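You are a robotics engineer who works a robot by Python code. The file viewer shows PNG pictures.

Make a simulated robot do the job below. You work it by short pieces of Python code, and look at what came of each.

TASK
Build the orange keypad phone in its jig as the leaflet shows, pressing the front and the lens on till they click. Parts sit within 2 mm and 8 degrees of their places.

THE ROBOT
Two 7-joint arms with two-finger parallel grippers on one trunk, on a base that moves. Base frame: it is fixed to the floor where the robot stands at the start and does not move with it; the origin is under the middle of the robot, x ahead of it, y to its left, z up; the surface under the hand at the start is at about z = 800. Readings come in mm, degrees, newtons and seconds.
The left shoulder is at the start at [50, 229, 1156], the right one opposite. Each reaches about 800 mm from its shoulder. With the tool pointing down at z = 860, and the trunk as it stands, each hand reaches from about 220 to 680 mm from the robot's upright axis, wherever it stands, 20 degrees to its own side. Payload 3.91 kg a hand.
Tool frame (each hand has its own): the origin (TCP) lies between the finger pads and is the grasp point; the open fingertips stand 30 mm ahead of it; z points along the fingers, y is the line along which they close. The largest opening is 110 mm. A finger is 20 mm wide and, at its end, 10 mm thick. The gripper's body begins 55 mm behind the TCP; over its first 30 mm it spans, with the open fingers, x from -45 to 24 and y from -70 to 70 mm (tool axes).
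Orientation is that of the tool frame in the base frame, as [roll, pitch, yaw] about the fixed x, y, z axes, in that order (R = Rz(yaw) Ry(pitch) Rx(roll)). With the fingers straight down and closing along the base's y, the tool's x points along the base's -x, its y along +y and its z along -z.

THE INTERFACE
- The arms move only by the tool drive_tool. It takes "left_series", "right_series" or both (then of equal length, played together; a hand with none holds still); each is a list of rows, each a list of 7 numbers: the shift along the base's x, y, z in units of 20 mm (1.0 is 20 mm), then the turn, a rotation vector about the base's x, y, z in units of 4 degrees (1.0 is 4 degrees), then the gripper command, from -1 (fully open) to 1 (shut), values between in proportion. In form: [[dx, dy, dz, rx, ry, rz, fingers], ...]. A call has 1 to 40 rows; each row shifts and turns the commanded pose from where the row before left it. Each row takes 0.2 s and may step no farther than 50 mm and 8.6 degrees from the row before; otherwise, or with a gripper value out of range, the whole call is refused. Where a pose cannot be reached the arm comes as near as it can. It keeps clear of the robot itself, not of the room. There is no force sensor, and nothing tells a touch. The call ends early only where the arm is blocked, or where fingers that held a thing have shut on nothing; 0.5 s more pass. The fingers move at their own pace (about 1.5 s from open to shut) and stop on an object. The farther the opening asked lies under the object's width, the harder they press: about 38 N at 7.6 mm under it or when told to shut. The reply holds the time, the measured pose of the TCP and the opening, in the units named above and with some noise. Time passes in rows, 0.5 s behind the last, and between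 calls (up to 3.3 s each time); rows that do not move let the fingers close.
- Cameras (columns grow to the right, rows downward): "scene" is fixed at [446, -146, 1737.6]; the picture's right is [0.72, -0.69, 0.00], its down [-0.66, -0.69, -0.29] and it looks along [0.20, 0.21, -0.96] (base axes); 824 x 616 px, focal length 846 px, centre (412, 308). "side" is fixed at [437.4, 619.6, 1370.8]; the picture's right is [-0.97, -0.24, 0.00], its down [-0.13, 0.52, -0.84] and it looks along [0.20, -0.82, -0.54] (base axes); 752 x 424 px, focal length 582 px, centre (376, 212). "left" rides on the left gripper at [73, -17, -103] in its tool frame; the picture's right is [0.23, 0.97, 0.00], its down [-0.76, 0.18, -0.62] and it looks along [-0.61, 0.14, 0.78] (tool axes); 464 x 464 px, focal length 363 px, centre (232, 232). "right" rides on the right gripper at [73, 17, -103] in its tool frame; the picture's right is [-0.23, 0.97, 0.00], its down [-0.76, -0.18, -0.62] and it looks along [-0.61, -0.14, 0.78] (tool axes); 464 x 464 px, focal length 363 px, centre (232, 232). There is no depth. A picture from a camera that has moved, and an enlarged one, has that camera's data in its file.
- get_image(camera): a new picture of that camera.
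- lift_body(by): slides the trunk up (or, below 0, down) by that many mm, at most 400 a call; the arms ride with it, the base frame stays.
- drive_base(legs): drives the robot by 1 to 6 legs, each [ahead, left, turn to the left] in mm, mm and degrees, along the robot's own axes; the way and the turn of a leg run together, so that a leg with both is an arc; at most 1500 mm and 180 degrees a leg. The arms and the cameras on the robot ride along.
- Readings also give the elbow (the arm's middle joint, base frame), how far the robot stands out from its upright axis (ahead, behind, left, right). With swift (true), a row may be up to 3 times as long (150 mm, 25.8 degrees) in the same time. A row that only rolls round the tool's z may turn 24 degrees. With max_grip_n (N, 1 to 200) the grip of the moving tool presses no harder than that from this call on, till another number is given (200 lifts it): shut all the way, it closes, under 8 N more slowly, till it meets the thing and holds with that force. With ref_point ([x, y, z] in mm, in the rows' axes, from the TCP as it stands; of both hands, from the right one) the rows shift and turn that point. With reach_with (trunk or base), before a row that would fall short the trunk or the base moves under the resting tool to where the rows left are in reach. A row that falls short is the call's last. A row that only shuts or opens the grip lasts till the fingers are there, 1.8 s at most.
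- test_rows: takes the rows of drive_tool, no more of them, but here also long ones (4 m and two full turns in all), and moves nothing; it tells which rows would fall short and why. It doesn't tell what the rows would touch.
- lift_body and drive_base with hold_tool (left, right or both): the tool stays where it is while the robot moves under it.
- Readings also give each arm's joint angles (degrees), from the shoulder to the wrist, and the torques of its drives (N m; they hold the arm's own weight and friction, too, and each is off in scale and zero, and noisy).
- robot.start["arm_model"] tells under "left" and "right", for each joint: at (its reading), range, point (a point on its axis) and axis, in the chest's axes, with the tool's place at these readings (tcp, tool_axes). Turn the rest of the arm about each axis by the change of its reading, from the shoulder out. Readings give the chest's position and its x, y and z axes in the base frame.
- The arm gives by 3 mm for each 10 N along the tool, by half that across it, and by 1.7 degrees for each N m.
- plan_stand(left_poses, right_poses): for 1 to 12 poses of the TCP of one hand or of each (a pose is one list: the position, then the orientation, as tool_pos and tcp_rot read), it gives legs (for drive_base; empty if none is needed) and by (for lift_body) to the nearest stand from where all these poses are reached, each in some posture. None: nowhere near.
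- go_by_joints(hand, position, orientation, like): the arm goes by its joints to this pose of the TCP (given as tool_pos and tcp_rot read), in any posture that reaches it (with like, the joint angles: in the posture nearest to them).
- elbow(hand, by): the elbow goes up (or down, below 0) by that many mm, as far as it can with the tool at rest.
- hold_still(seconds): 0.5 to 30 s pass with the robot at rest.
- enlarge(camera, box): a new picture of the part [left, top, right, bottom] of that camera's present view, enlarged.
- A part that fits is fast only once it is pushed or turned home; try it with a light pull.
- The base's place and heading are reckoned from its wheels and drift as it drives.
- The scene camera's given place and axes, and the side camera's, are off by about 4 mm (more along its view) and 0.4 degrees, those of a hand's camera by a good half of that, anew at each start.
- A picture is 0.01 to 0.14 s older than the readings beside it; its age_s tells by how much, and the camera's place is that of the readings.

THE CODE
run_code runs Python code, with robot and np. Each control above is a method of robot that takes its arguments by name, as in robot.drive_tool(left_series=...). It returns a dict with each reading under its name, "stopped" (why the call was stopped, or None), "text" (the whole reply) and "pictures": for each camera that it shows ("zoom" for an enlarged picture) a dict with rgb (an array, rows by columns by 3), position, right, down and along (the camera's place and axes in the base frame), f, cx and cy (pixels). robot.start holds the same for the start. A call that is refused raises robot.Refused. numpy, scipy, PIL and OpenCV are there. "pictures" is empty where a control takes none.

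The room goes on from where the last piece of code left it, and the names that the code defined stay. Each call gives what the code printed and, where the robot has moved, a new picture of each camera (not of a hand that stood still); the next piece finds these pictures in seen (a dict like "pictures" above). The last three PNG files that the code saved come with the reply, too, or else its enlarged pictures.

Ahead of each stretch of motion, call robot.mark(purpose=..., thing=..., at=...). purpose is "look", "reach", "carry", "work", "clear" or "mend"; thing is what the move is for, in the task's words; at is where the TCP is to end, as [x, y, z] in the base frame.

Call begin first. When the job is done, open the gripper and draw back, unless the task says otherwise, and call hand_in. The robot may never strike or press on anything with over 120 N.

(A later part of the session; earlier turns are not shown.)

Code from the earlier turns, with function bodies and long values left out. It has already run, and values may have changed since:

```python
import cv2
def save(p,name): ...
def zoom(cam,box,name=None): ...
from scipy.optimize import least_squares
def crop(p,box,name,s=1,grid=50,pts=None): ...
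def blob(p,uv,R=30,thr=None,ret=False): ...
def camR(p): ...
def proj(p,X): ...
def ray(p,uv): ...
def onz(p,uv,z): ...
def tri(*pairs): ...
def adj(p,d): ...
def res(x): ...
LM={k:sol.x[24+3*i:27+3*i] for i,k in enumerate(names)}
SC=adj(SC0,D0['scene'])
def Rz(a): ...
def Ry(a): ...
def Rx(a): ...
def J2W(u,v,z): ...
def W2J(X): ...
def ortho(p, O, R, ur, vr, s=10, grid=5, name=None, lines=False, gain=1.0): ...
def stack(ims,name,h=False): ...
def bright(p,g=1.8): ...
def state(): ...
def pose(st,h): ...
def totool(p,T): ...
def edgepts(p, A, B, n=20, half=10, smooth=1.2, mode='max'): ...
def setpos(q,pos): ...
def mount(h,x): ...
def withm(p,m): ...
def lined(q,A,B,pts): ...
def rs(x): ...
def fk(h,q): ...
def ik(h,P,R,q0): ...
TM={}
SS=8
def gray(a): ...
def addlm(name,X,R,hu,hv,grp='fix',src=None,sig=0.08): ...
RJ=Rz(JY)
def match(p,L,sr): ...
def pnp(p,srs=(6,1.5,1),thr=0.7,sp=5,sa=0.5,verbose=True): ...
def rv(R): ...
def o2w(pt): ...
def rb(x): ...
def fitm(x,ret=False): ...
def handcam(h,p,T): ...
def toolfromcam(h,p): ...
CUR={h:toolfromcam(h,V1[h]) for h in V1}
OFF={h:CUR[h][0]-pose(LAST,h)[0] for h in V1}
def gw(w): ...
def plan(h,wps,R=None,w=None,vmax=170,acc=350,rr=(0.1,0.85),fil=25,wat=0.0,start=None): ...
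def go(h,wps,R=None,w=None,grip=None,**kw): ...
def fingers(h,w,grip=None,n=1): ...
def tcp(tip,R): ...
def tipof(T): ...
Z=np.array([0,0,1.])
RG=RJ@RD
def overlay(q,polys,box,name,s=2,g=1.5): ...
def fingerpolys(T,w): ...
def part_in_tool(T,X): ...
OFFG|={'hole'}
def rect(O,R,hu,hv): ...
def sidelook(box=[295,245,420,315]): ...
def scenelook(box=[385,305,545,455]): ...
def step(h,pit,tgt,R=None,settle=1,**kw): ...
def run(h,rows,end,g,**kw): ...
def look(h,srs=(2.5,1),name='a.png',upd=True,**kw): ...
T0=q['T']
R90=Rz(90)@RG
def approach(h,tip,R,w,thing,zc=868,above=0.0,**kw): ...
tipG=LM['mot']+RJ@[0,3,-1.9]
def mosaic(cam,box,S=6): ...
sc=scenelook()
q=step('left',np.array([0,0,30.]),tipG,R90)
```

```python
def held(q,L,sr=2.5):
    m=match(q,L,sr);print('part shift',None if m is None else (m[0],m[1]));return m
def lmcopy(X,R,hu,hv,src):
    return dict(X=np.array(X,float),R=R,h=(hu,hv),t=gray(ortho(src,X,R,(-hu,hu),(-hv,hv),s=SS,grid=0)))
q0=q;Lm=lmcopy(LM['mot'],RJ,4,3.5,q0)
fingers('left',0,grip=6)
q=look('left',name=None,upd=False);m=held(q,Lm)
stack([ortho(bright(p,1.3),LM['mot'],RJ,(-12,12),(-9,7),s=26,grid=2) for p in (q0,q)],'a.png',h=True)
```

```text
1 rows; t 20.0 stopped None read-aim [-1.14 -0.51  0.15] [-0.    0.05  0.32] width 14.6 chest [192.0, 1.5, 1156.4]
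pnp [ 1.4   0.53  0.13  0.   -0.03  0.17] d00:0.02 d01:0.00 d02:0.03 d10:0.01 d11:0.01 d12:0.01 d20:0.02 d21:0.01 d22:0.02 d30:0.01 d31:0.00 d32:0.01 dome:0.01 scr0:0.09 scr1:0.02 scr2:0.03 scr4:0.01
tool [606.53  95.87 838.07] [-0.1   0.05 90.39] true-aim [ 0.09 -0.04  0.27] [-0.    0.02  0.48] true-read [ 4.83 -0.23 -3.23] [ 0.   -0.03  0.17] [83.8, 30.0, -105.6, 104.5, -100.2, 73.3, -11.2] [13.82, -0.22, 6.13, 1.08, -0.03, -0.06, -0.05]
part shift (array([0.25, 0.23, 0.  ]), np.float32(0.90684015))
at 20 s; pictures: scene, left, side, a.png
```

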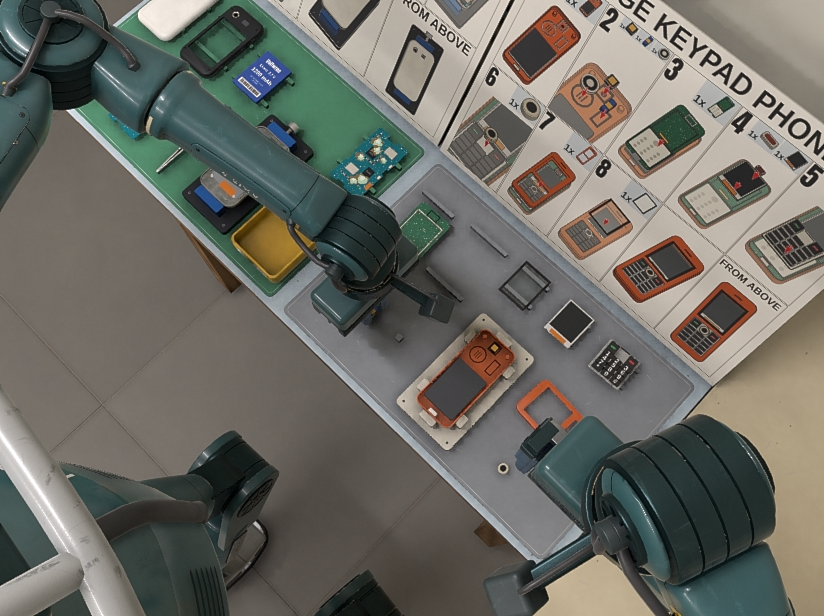

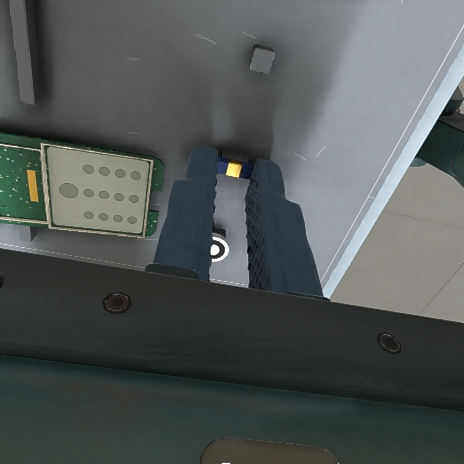

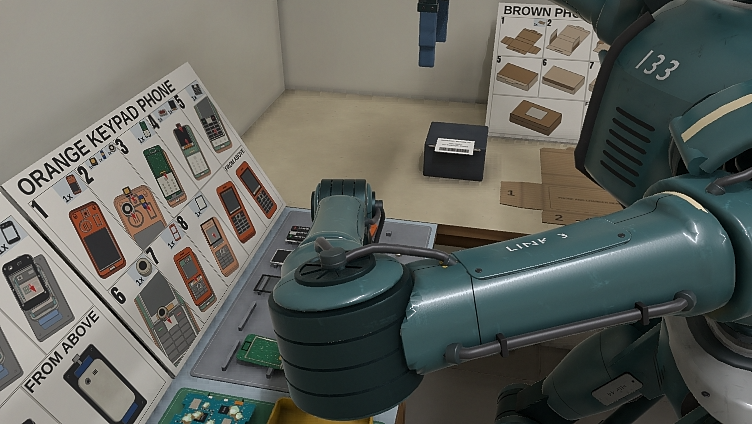

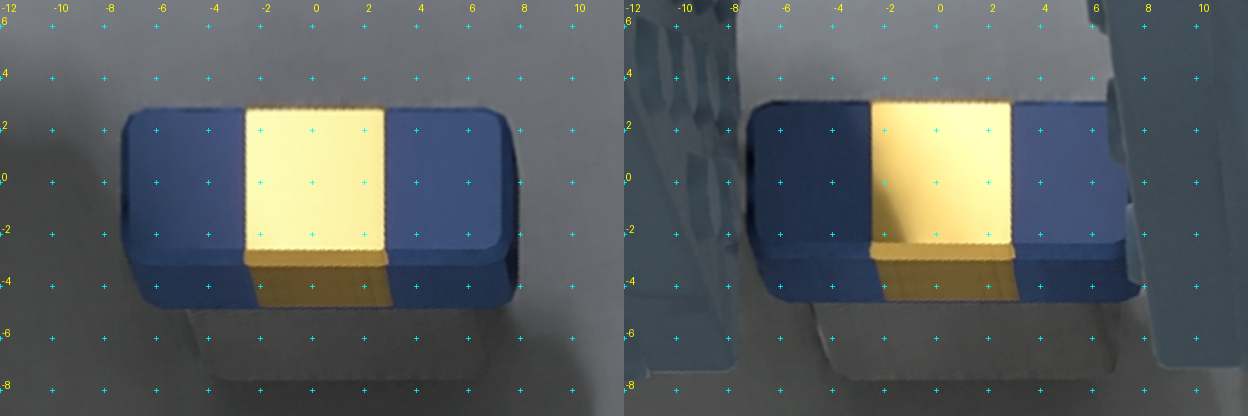

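```python
def rigid2(P,Q):
    P=np.array(P);Q=np.array(Q);a=P-P.mean(0);b=Q-Q.mean(0)
    th=np.arctan2((a[:,0]*b[:,1]-a[:,1]*b[:,0]).sum(),(a*b).sum());R=Rz(np.degrees(th))[:2,:2];t=Q.mean(0)-R@P.mean(0)
    return t,np.degrees(th),np.linalg.norm(P@R.T+t-Q,axis=1)
def shellpose(sc,feats):
    P=[];Q=[]
    for u,v,z,hu,hv in feats:
        m=match(sc,lmcopy(J2W(u,v,z),RJ,hu,hv,SC),2)
        if m and m[1]>0.8:P.append((u,v));Q.append((u+m[0][0],v+m[0][1]))
    t,th,e=rigid2(P,Q);print('shell',t,th,e);return t,th
SH=shellpose(sc,[(29,9,813.7,5,4),(29,-13,815,10,6),(-53.5,0,819,4,7),(-46,20,817.4,3,3),(-46,-20,817.4,3,3),(11,20,817.4,3,3),(11,-20,817.4,3,3)])
def S2W(u,v,z):
    p=Rz(SH[1])[:2,:2]@[u,v]+SH[0];return J2W(p[0],p[1],z)
TM['grill']['X']=S2W(29.05,9.05,813.7)
addlm('camin',J2W(47.0,0.7,817.25),RJ,4,4,'inner',src=sc)
def carry(h,pit,tgt,R,thing,above=1.5,zc=868,**kw):
    aim=tgt-R@pit;c=CUR[h][0]
    rows,end,g=plan(h,[np.r_[c[:2],max(zc,c[2]+1)],np.r_[aim[:2],zc],aim+above*Z],R,**{**dict(fil=12,vmax=120),**kw})
    rows+=[[0,0,0,0,0,0,g]]
    tx=robot.test_rows(**{h+'_series':rows})['text']
    assert 'every row' in tx,tx
    robot.mark(purpose='carry',thing=thing,at=[float(v) for v in aim-OFF[h]])
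    run(h,rows,end,g)
    q=look(h);T=q['T'];print('PART ERR (J)',(T[0]+T[1]@pit-tgt)@RJ,'tip z',tipof(T)[2].round(2));return q
qg=q;pit=part_in_tool(q['T'],LM['mot']+RJ@[0.17,0.27,0.2]);print(pit)
tgt=S2W(29.05,-13.0,817.9+30-pit[2])
q=carry('left',pit,tgt,R90,'blue vibration motor',above=1.5)
T=q['T'];X=T[0]+T[1]@pit
sd=sidelook()
pl=[(rect(X,T[1],2.7,2.67),(0,255,255)),(rect(X-3.6*Z,T[1],3,7.5),(255,0,255)),(rect(S2W(29.05,-13,815.1),RJ,9.1,4.6),(0,255,0))]
stack([overlay(q,pl,[1150,800,1650,1250],None,s=1.8),overlay(sd,pl+fingerpolys(T,14.6),[150,80,400,280],None,s=3.5)],'b.png',h=True)
```

```text
shell [0.11 0.29] 0.02499497031997251 [0.05 0.03 0.04 0.05 0.05 0.08 0.04]
[ 2.52  0.03 28.53]
13 rows; t 22.9 stopped None read-aim [0.17 0.92 0.25] [0.09 0.3  0.22] width 14.7 chest [192.0, 1.6, 1156.4]
pnp [ 0.83 -1.37  0.82 -0.08 -0.11  0.15] sTL:0.07 sTR:0.03 sBR:0.04 grill:0.13 dispBL:0.04 scr5:0.05 scr10:0.13 scr11:0.03 scr12:0.07 scr23:0.05
tool [657.93 -46.57 850.33] [ 0.16  0.14 90.37] true-aim [ 1.   -0.64  0.93] [0.01 0.19 0.37] true-read [ 4.43 -2.27 -2.67] [-0.08 -0.11  0.15] [82.3, 2.8, -100.7, 74.7, -94.4, 77.5, -14.9] [15.42, -1.77, 5.91, 0.39, -0.1, -0.15, 0.02]
PART ERR (J) [ 0.9  -0.67  2.43] tip z 820.33
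at 23 s; pictures: scene, left, side, a.png, b.png
```

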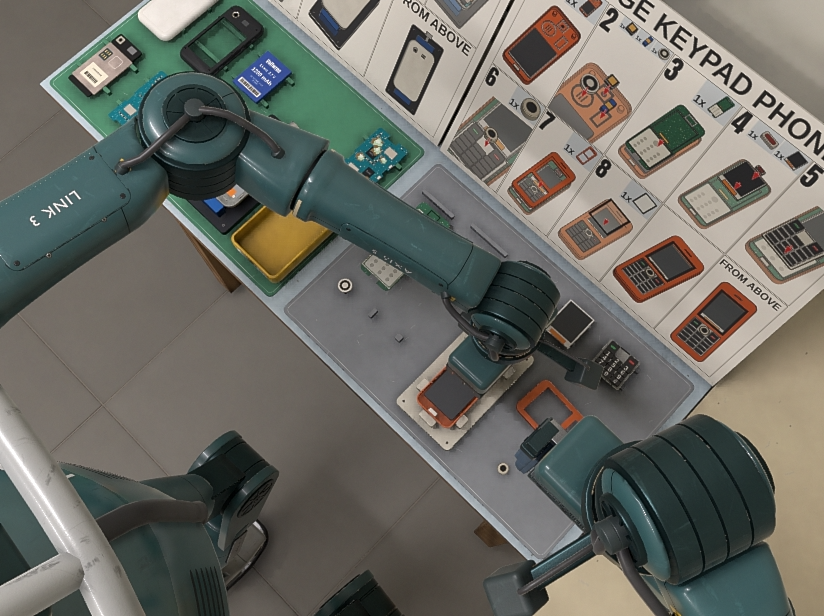

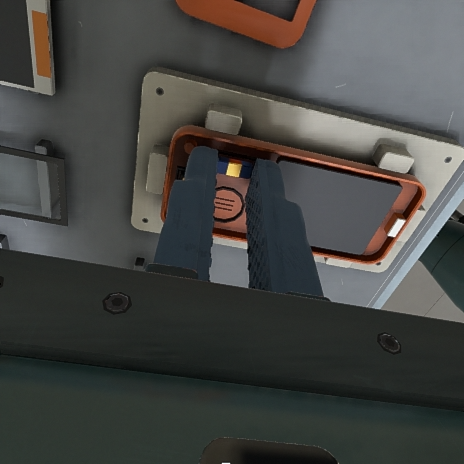

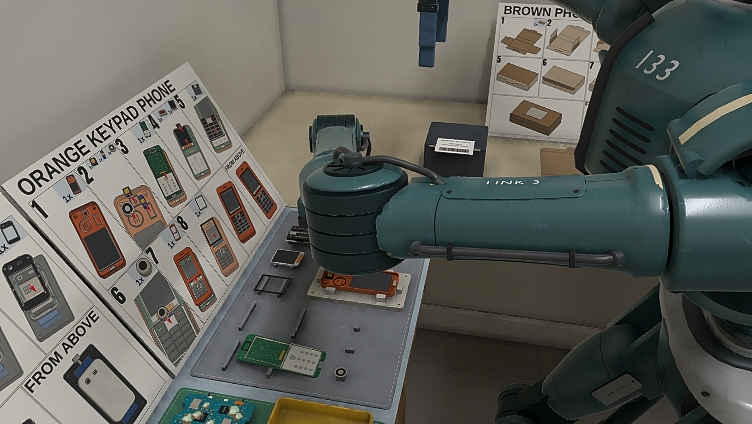

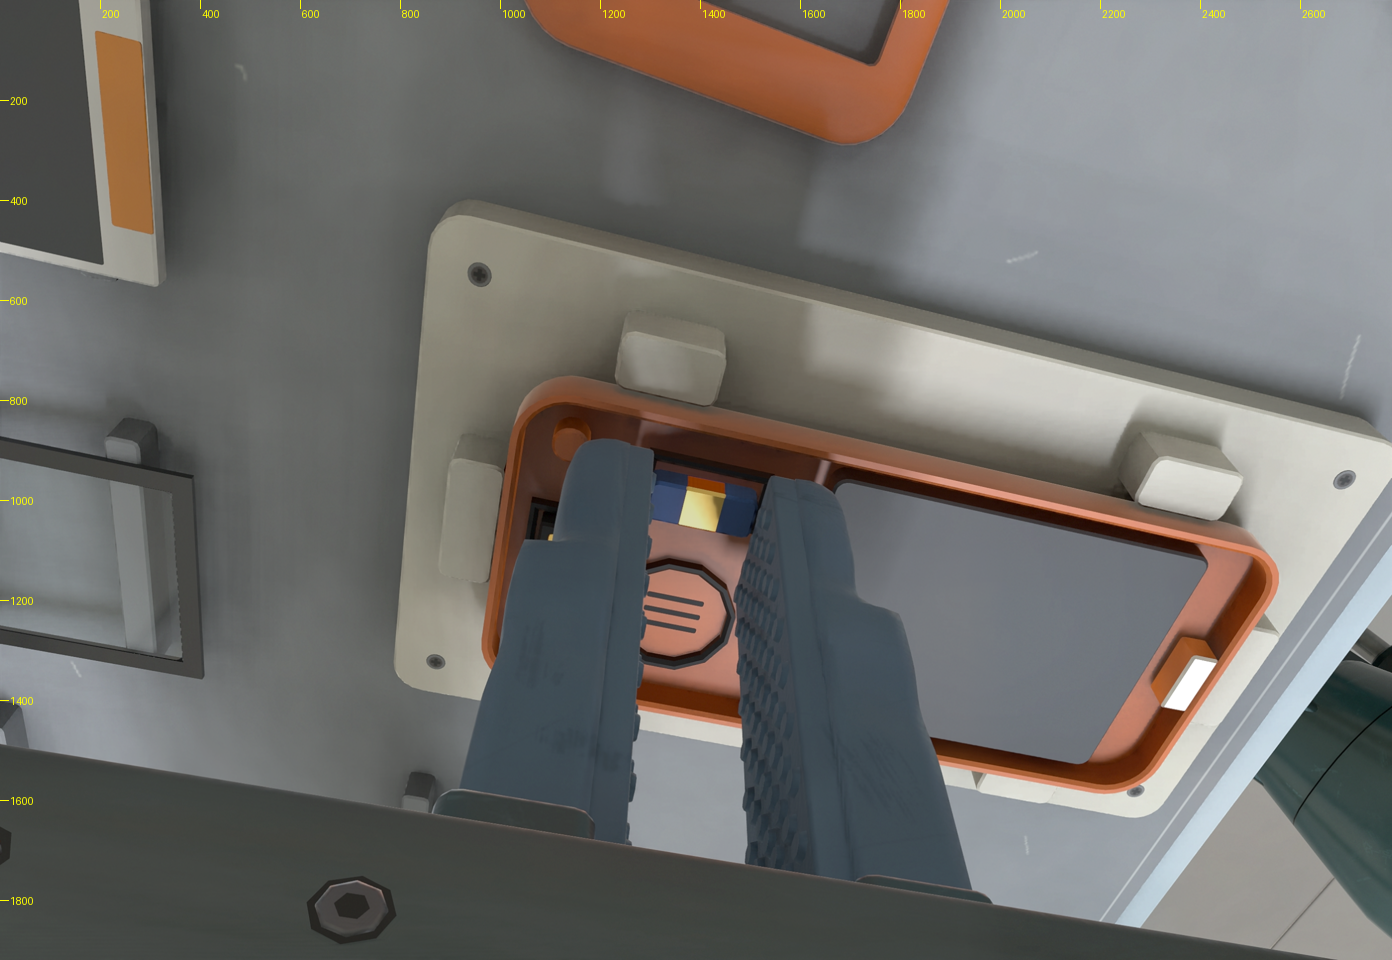

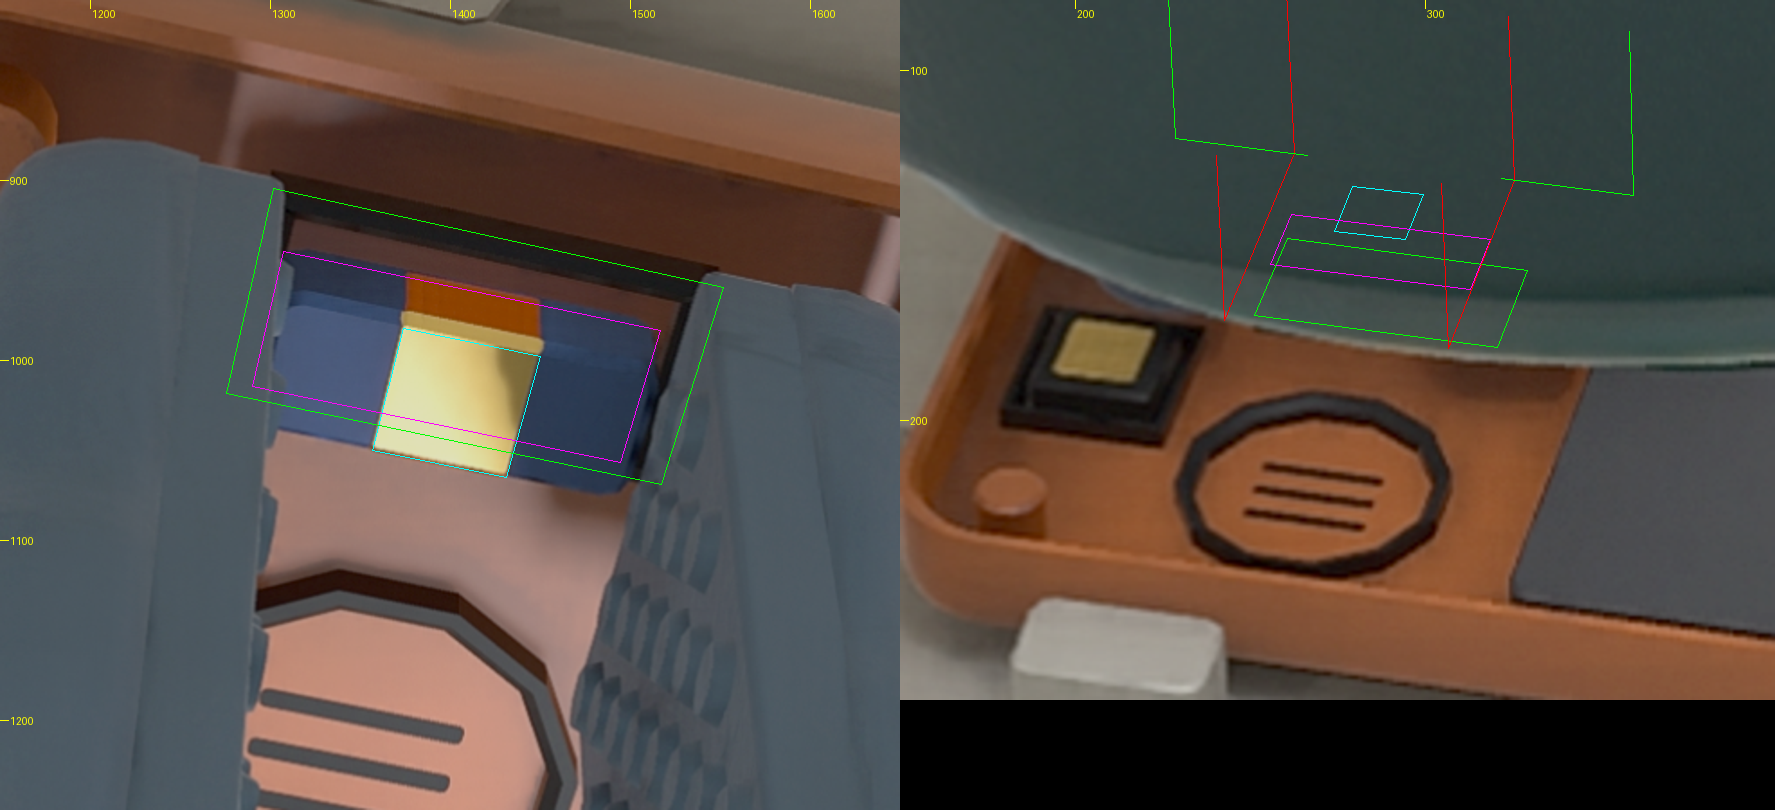

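```python
m=match(sd,TM['camin'],2);print(m[:2],W2J(tri((sc,proj(sc,TM['camin']['X'])),(sd,m[2]))[0]))
q=step('left',pit,tgt)
```

```text
(array([0.04, 0.06, 0.  ]), np.float32(0.9709158)) [ 47.04   0.71 817.2 ]
3 rows; t 23.6 stopped None read-aim [-0.91  0.63  0.15] [ 0.08  0.11 -0.15] width 14.7 chest [192.0, 1.6, 1156.4]
pnp [ 0.52 -0.58 -0.08 -0.08 -0.18  0.12] sTL:0.06 sTR:0.03 sBR:0.04 grill:0.28 dispBL:0.03 scr5:0.05 scr10:0.22 scr11:0.04 scr12:0.06 scr23:0.07
tool [656.8  -46.06 847.8 ] [ 0.1   0.09 90.34] true-aim [-0.21 -0.13 -0.1 ] [-0.   -0.07 -0.03] true-read [ 4.3  -1.46 -3.6 ] [-0.08 -0.18  0.12] [82.1, 2.9, -100.9, 74.9, -94.7, 77.2, -14.7] [14.75, -0.76, 5.56, 0.91, -0.12, -0.24, 0.02]
asked [-0.8   0.56 -2.32] PART ERR (J) [-0.18 -0.13 -0.1 ] tip z 817.8
at 24 s; pictures: scene, side, a.png
```

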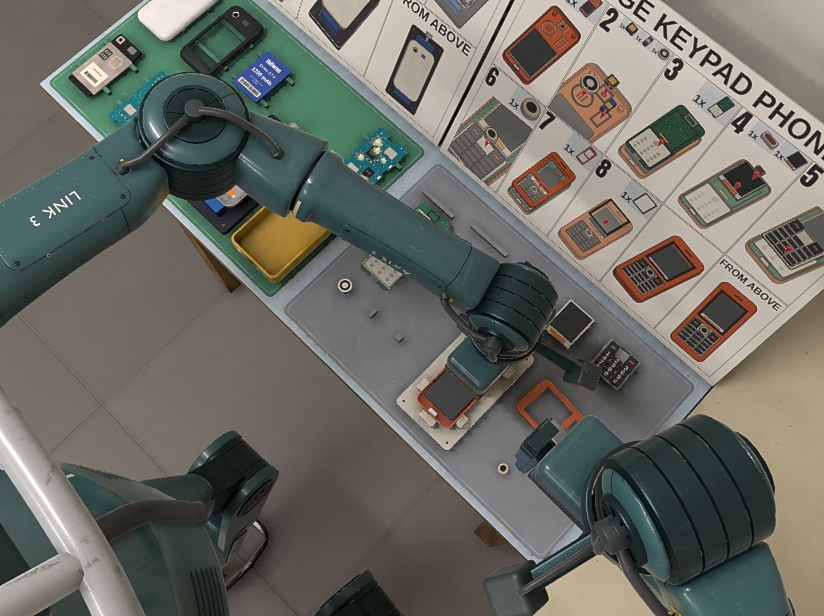

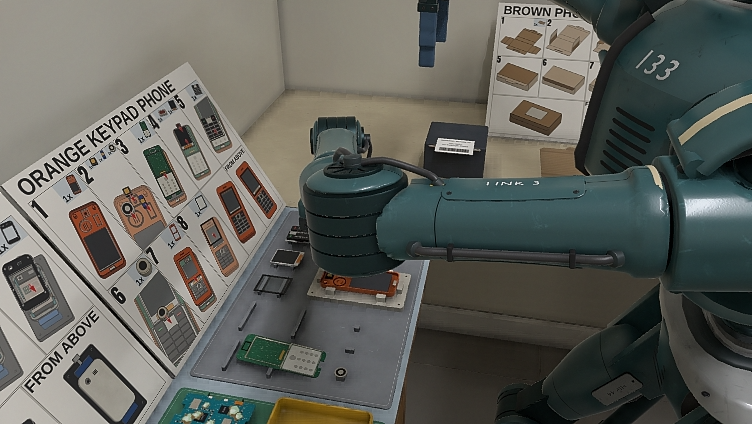

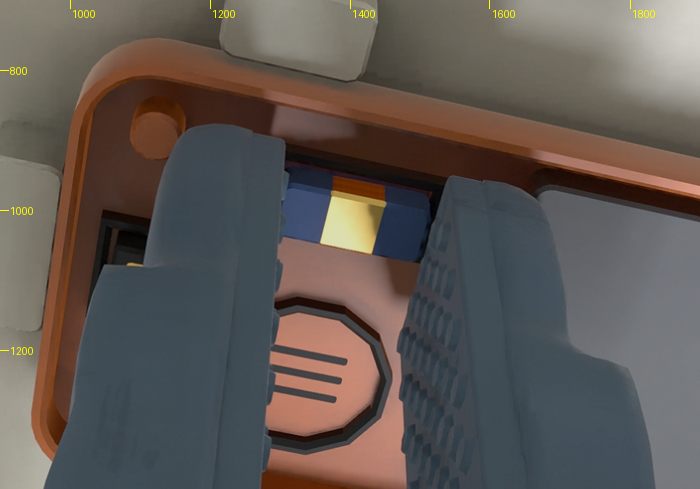

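```python
sd1=sidelook()
for nm,X,hu,hv in [('grill',TM['grill']['X'],5,4),('camin',TM['camin']['X'],4,3),('contact',J2W(-53.5,0,819),4,7)]:
    print(nm,match(sd1,lmcopy(X,RJ,hu,hv,sd),2)[:2])
print(match(q,TM['grill'],1.5)[:2],match(sd1,TM['grill'],1.5)[:2])
T=q['T'];X=T[0]+T[1]@pit
pl=[(rect(X,T[1],2.7,2.67),(0,255,255)),(rect(X-3.6*Z,T[1],3,7.5),(255,0,255)),(rect(S2W(29.05,-13,815.1),RJ,9.1,4.6),(0,255,0)),(rect(S2W(29.05,-13,815.1),RJ,8,3.5),(255,255,0))]
overlay(q,pl,[1200,850,1600,1150],'a.png',s=3)
```

```text
grill (array([-0.  , -0.01,  0.  ]), np.float32(0.99800223))
camin (array([0.02, 0.17, 0.  ]), np.float32(0.9370764))
contact (array([ 0.  , -0.07,  0.  ]), np.float32(0.9953361))
(array([-0.27, -0.07,  0.  ]), np.float32(0.7976689)) (array([0.02, 0.07, 0.  ]), np.float32(0.9778238))
at 24 s; pictures: a.png
```

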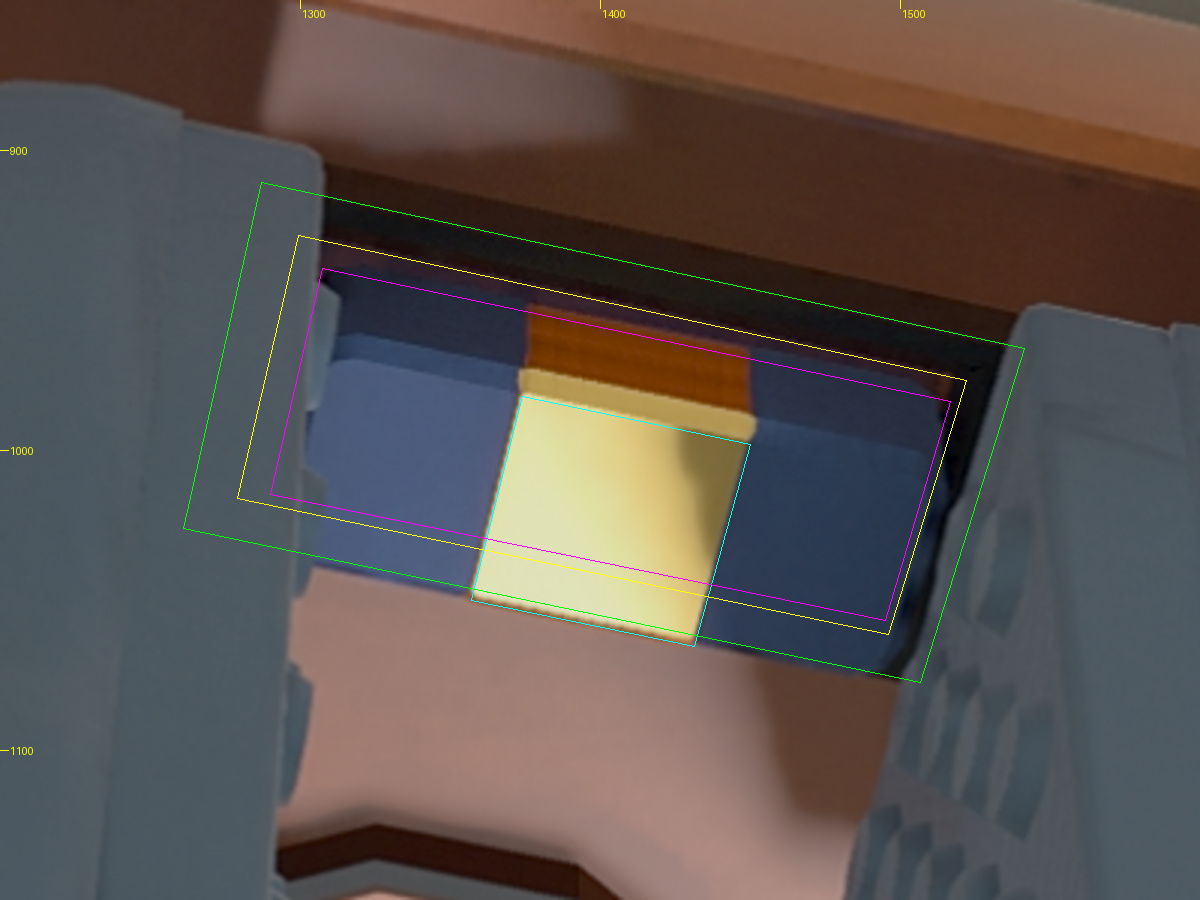

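```python
def release(h,w,thing):
    robot.mark(purpose='clear',thing=thing,at=[float(v) for v in CUR[h][0]-OFF[h]])
    fingers(h,w);return look(h,name=None,upd=False)
q=release('left',18.5,'blue vibration motor')
sd1=sidelook();print(match(sd1,TM['grill'],1.5)[:2])
pl=[(rect(S2W(29.05,-13,817.25),RJ,2.67,2.7),(0,255,255)),(rect(S2W(29.05,-13,815.1),RJ,9.1,4.6),(0,255,0))]
overlay(q,pl,[1200,850,1600,1150],'a.png',s=2.5)
```

```text
1 rows; t 24.3 stopped None read-aim [-1.06  0.83  0.22] [ 0.08  0.18 -0.12] width 18.7 chest [191.9, 1.6, 1156.4]
pnp [ 0.44 -0.66  0.03 -0.07 -0.26  0.1 ] sTL:0.04 sTR:0.03 sBR:0.04 grill:0.21 dispBL:0.04 scr5:0.03 scr10:0.27 scr11:0.01 scr12:0.00 scr23:0.09
tool [656.58 -46.02 847.9 ] [ 0.05  0.02 90.32] true-aim [-0.28  0.    0.07] [ 0.01 -0.07 -0.02] true-read [ 4.38 -1.52 -3.5 ] [-0.07 -0.26  0.1 ] [82.1, 2.9, -100.9, 75.0, -94.7, 77.2, -14.6] [15.03, -0.67, 5.94, 0.75, -0.02, -0.12, -0.04]
(array([ 0.19, -0.02,  0.  ]), np.float32(0.9861895))
at 24 s; pictures: scene, left, side, a.png
```

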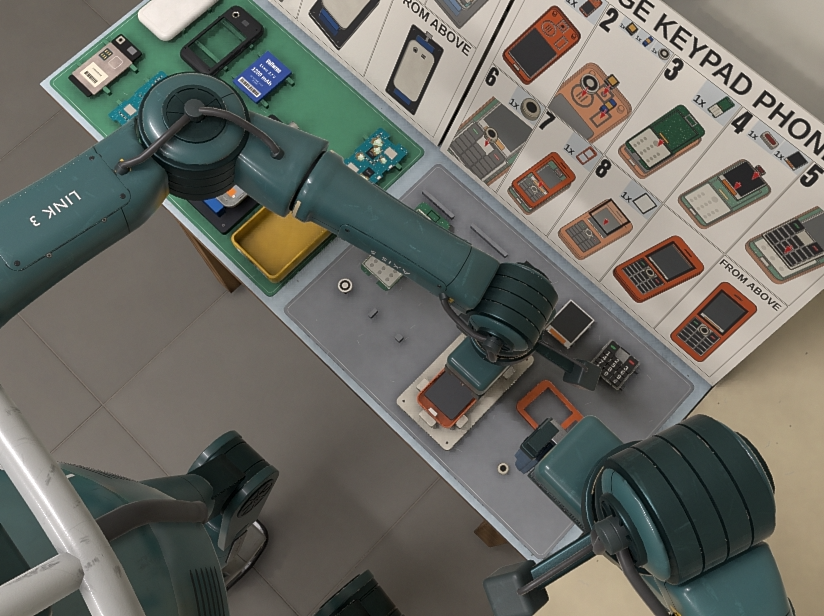

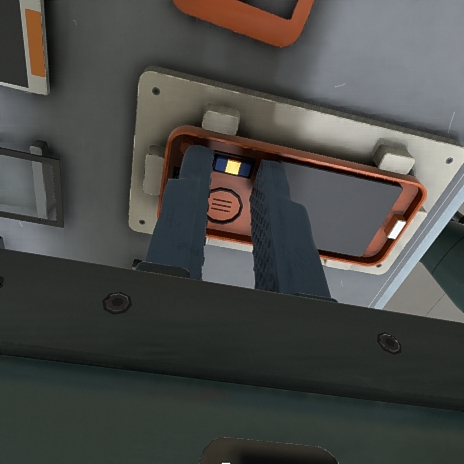

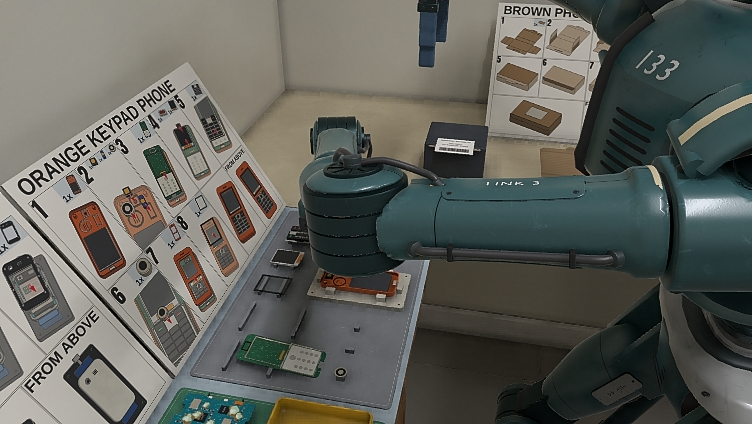

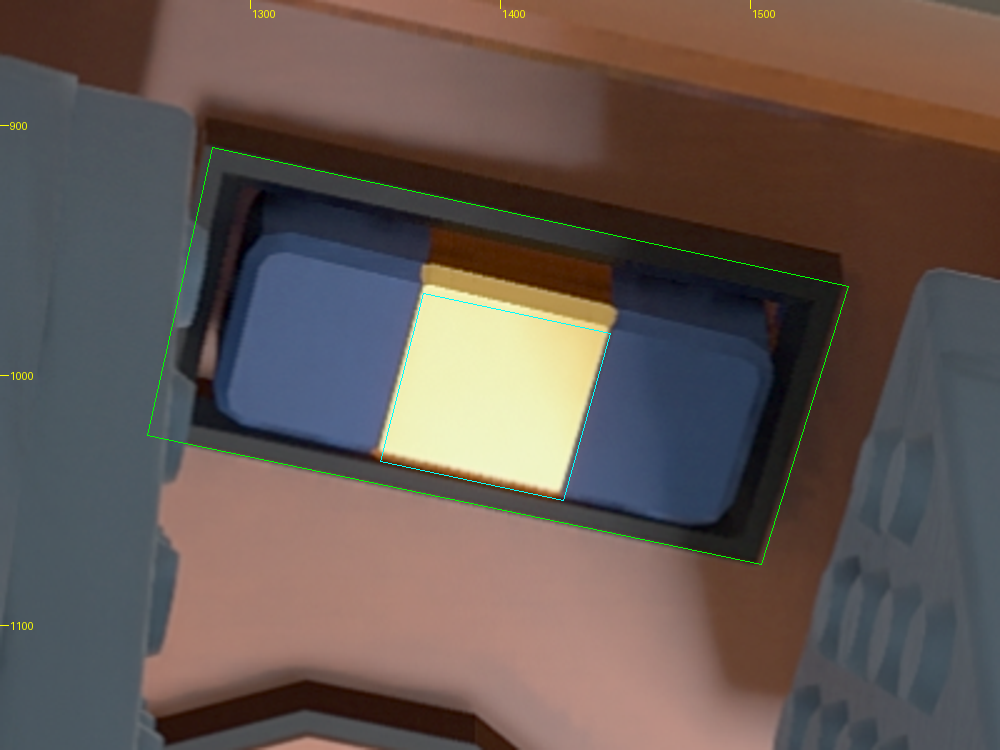

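```python
def bias(h,b): CUR[h]=(CUR[h][0]+np.array(b,float),CUR[h][1])
bias('left',[-0.3,0,-0.7])
tipG=LM['spk']+RJ@[0,-1.0,-1.7]
q=approach('left',tipG,R90,26,'speaker')
sc=scenelook()
SF=[(29,9,813.7,5,4),(-53.5,0,819,4,7),(-46,20,817.4,3,3),(-46,-20,817.4,3,3),(11,20,817.4,3,3),(11,-20,817.4,3,3)]
SH=shellpose(sc,SF)
ortho(sc,J2W(0,0,817.25),RJ,(10,65),(-30,30),s=14,name='b.png',gain=1.2)
```

```text
13 rows; t 27.1 stopped None read-aim [-0.97  1.3  -0.69] [-0.1  -0.   -0.18] width 25.5 chest [192.0, 1.6, 1156.2]
pnp [-0.22  0.75  0.32  0.01 -0.01  0.05] spk:0.01 d00:0.01 d01:0.00 d02:0.00 d10:0.01 d11:0.01 d12:0.01 d20:0.01 d21:0.01 d22:0.02 d30:0.01 d31:0.01 d32:0.01 dome:0.02 scr2:0.02 scr4:0.02 scr6:0.02 scr19:0.01
tool [603.74 139.25 837.28] [-0.08  0.06 89.86] true-aim [-1.23  2.05 -0.36] [-0.09 -0.01 -0.14] true-read [ 3.34  0.05 -3.02] [ 0.01 -0.01  0.05] [83.8, 37.7, -105.9, 108.1, -101.2, 72.9, -15.7] [13.07, -0.49, 6.04, 1.13, -0.05, -0.09, -0.03]
TIP ERR (tool-ish J) [-1.15  2.05 -0.36]
shell [0.28 0.18] 0.04652498154707353 [0.01 0.03 0.01 0.06 0.06 0.05]
at 27 s; pictures: scene, left, side, a.png, b.png
```

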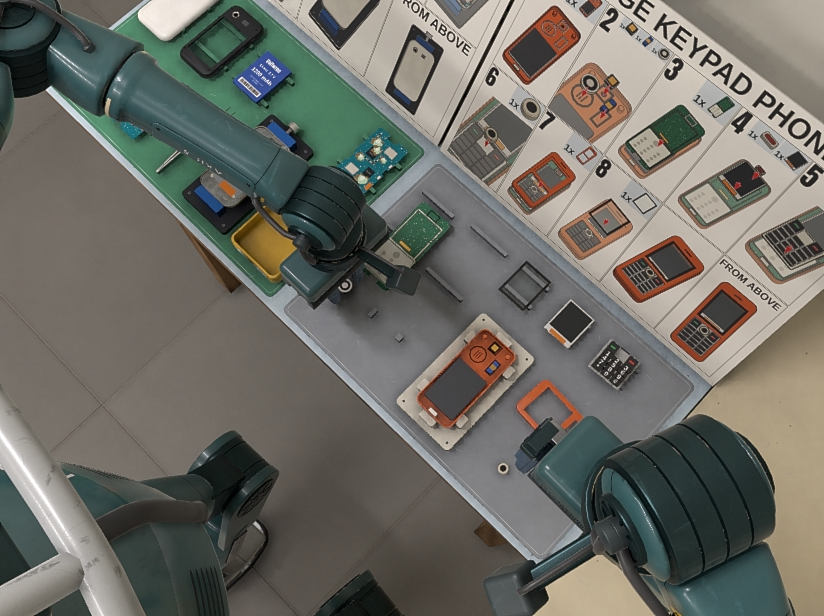

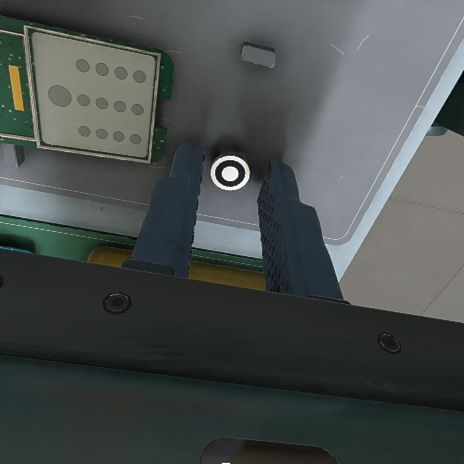

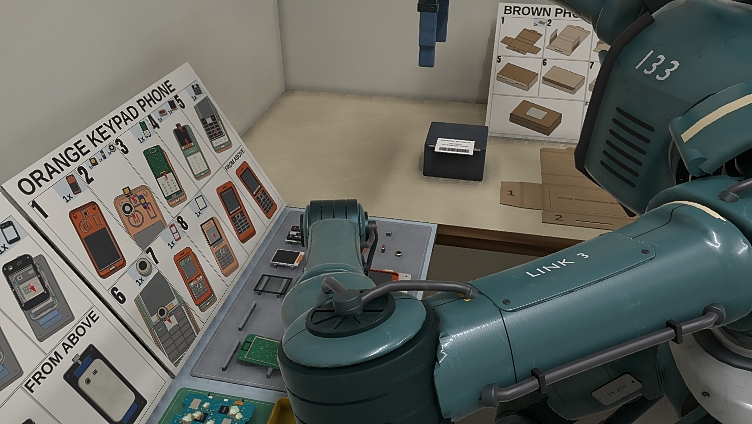

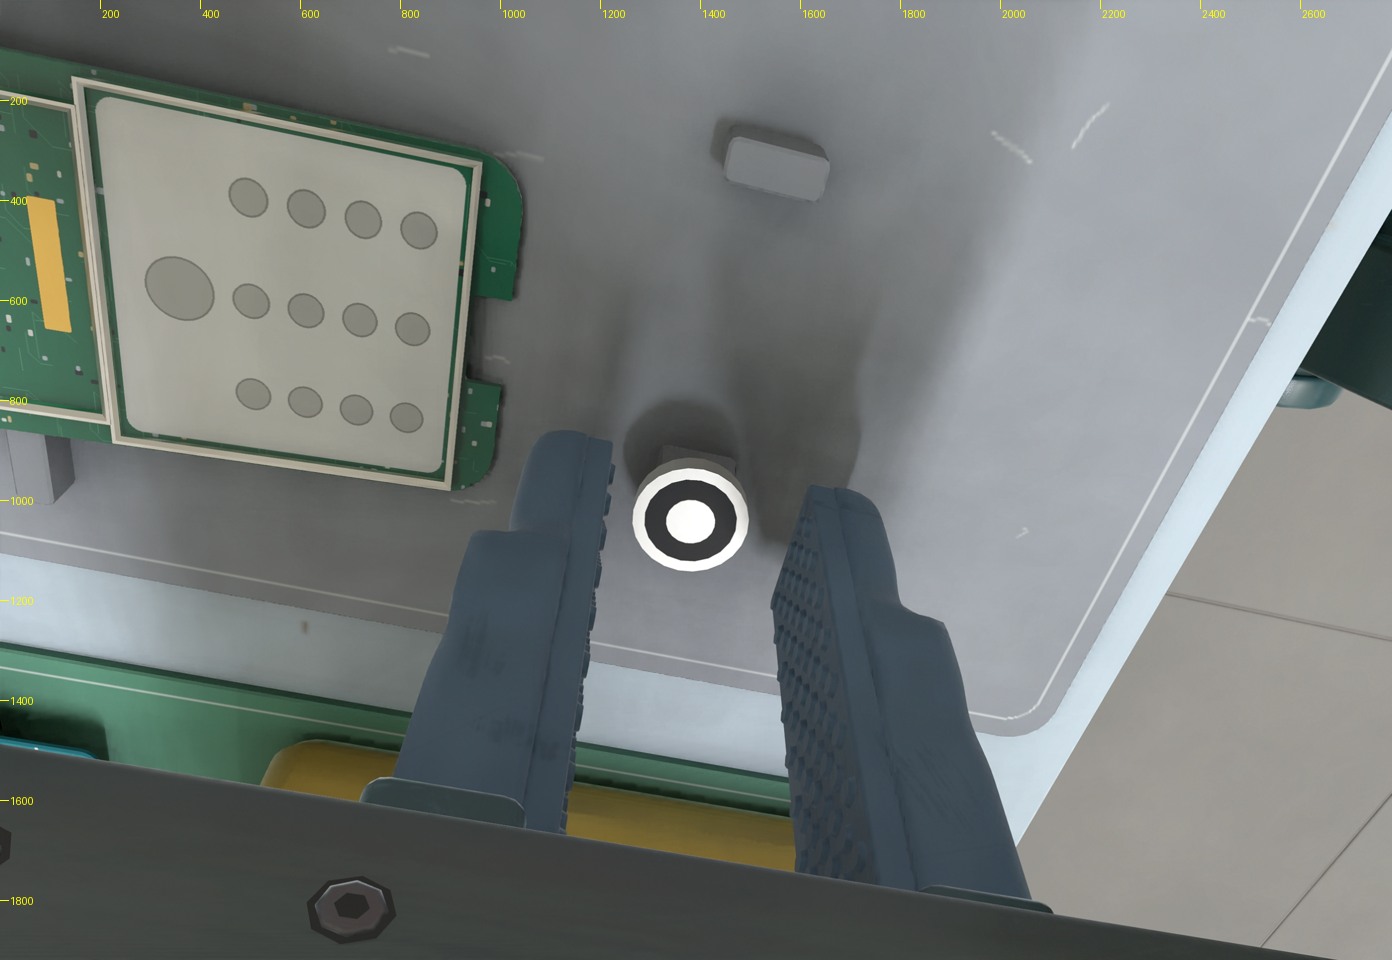

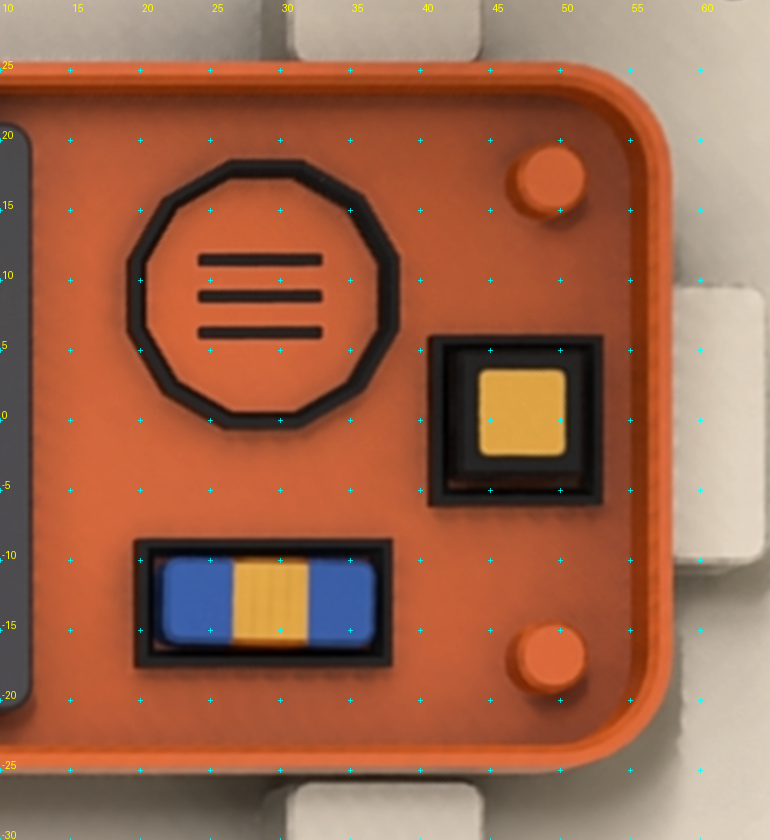

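```python
q0=q;OFFG|={'spk','inner','grill'}
fingers('left',0,grip=6)
q=look('left',name=None,upd=False);m=held(q,TM['spk'])
s2=scenelook([300,240,437,342]);m2=held(s2,TM['spk'])
stack([ortho(bright(p,1.0),LM['spk'],RJ,(-12,12),(-13,10),s=20,grid=2) for p in (q0,q,s2)],'a.png',h=True)
if m and m2: print(tri((q,m[2]),(s2,m2[2]))[0]-LM['spk'])
```

```text
1 rows; t 28.3 stopped None read-aim [ 0.15 -0.67 -0.46] [-0.01  0.01 -0.05] width 15.1 chest [192.0, 1.5, 1156.2]
pnp [-0.21  0.78  0.37  0.01 -0.01  0.05] d00:0.01 d01:0.01 d02:0.02 d10:0.01 d11:0.00 d12:0.00 d20:0.01 d21:0.01 d22:0.01 d30:0.02 d31:0.01 d32:0.01 dome:0.02 scr2:0.03 scr4:0.01 scr6:0.01 scr19:0.02
tool [603.74 139.18 837.23] [-0.08  0.06 89.87] true-aim [-0.11  0.11 -0.08] [0. 0. 0.] true-read [ 3.34  0.08 -2.97] [ 0.01 -0.01  0.05] [83.8, 37.7, -105.9, 108.1, -101.2, 72.9, -15.7] [13.23, -0.4, 6.07, 1.1, -0.01, -0.03, -0.03]
part shift (array([-1.07,  0.34,  0.  ]), np.float32(0.933668))
part shift (array([-0.69,  0.08,  0.  ]), np.float32(0.7820806))
[-0.9  -0.31  1.15]
at 28 s; pictures: scene, left, side, a.png
```

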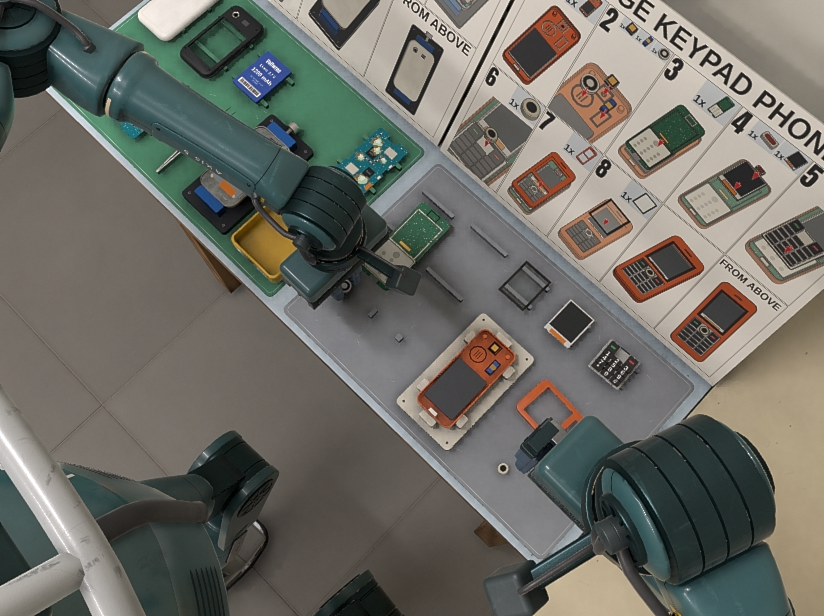

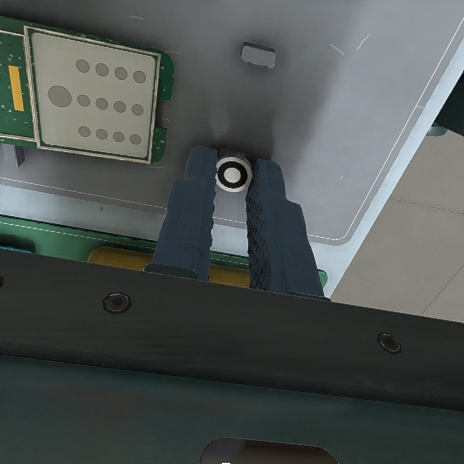

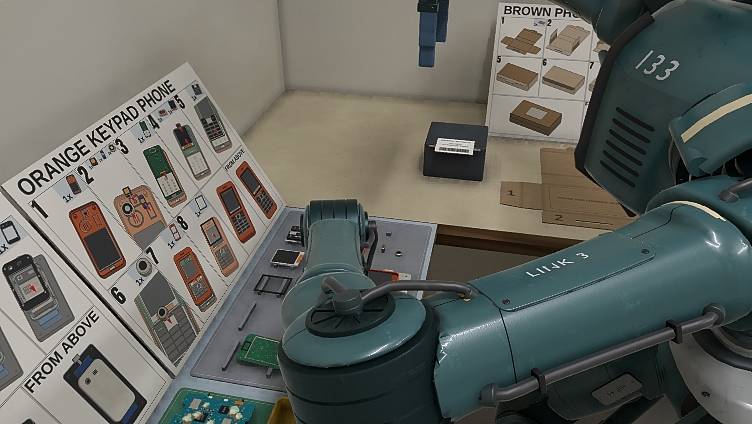

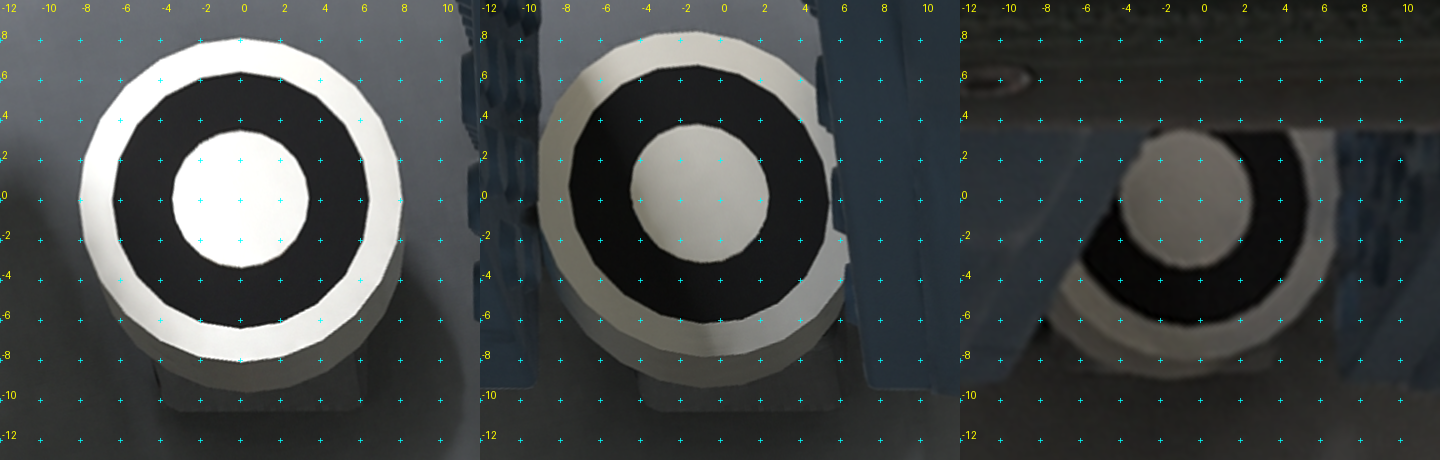

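```python
def ringpts(p,C,R,r,angs,half=0.7,mode='max'):
    out=[]
    for a in np.radians(angs):
        e=R@[np.cos(a),np.sin(a),0];t=R@[-np.sin(a),np.cos(a),0]
        A,B=proj(p,C+r*e-0.15*t),proj(p,C+r*e+0.15*t);hp=np.linalg.norm(proj(p,C+(r+half)*e)-proj(p,C+r*e))
        out.append(edgepts(p,A,B,n=1,half=max(3,round(hp)),smooth=0.8,mode=mode)[0])
    return np.array(out)
C1=LM['spk']+RJ@[-1.07,0.34,0];C2=LM['spk']+RJ@[-0.75,0.08,0]
RO=[(q,3.41,ringpts(q,C1,RJ,3.41,range(0,360,10))),(q,6.4,ringpts(q,C1,RJ,6.4,range(20,350,10))),(s2,3.41,ringpts(s2,C2,RJ,3.3,range(-150,60,10))),(s2,6.4,ringpts(s2,C2,RJ,6.3,range(-135,25,10)))]
def fr(x):
    C=LM['spk']+RJ@x[:3];n=RJ@Rx(x[3])@Ry(x[4])@Z;r=[]
    for p,rad,pts in RO:
        d=ray(p,pts);X=p['position']+d*(((C-p['position'])@n)/(d@n))[:,None];r+=list((np.linalg.norm(X-C,axis=1)-rad)/0.05)
    return np.array(r)
s_=least_squares(fr,[-1,0,0.5,0,0],loss='soft_l1');print(s_.x,np.median(np.abs(s_.fun)))
```

```text
[-0.89 -0.19  0.89 -0.43  7.93] 0.4535083123873562
at 28 s; pictures: none, as the robot has not moved
```

```python
x=s_.x;n=RJ@Rx(x[3])@Ry(x[4])@Z
pit_top=part_in_tool(q['T'],LM['spk']+RJ@x[:3]);Rpt=q['T'][1].T@RJ@Rx(x[3])@Ry(x[4])
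pit=part_in_tool(q['T'],LM['spk']+RJ@x[:3]-3.4*n);print(pit,pit_top)
tgt=S2W(29.05,9.05,818.2+30-pit[2])
bias('left',[1.1,-1.2,0.9]);qg=q
q=carry('left',pit,tgt,R90,'speaker',above=1.5)
T=q['T'];X=T[0]+T[1]@pit_top
def circ(C,R,r): return [np.asarray(C)+R@[r*np.cos(a),r*np.sin(a),0] for a in np.linspace(0,2*np.pi,49)]
sd=sidelook()
pl=[(circ(X,T[1]@Rpt,3.41),(0,255,255)),(circ(X,T[1]@Rpt,8.05),(0,255,255)),(circ(T[0]+T[1]@pit,T[1]@Rpt,8.05),(255,0,255)),(circ(S2W(29.05,9.05,815.1),RJ,9.65),(0,255,0))]
stack([overlay(q,pl,[1150,800,1650,1250],None,s=1.8),overlay(sd,pl+fingerpolys(T,15.1),[150,80,400,280],None,s=3.5)],'b.png',h=True)
```

```text
[ 1.19  0.2  30.36] [ 1.17 -0.27 27.  ]
15 rows; t 31.4 stopped None read-aim [-1.61 -0.5  -0.45] [-0.    0.1  -0.18] width 15.1 chest [192.6, 1.5, 1154.1]
pnp [ 1.05 -0.27 -0.23 -0.05 -0.15  0.  ] sTL:0.03 sTR:0.02 sBL:0.06 dispBL:0.05 scr5:0.10 scr10:0.10 scr12:0.07
tool [656.23 -26.15 848.91] [-0.08 -0.   89.82] true-aim [-0.28 -0.85 -0.79] [-0.05 -0.05 -0.18] true-read [ 4.93 -1.05 -3.69] [-0.05 -0.15  0.  ] [83.2, 6.5, -101.7, 78.9, -94.3, 76.6, -15.0] [15.24, -1.13, 6.17, 0.71, -0.12, -0.15, 0.01]
PART ERR (J) [-0.28 -0.87  0.71] tip z 818.91
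at 31 s; pictures: scene, left, side, a.png, b.png
```

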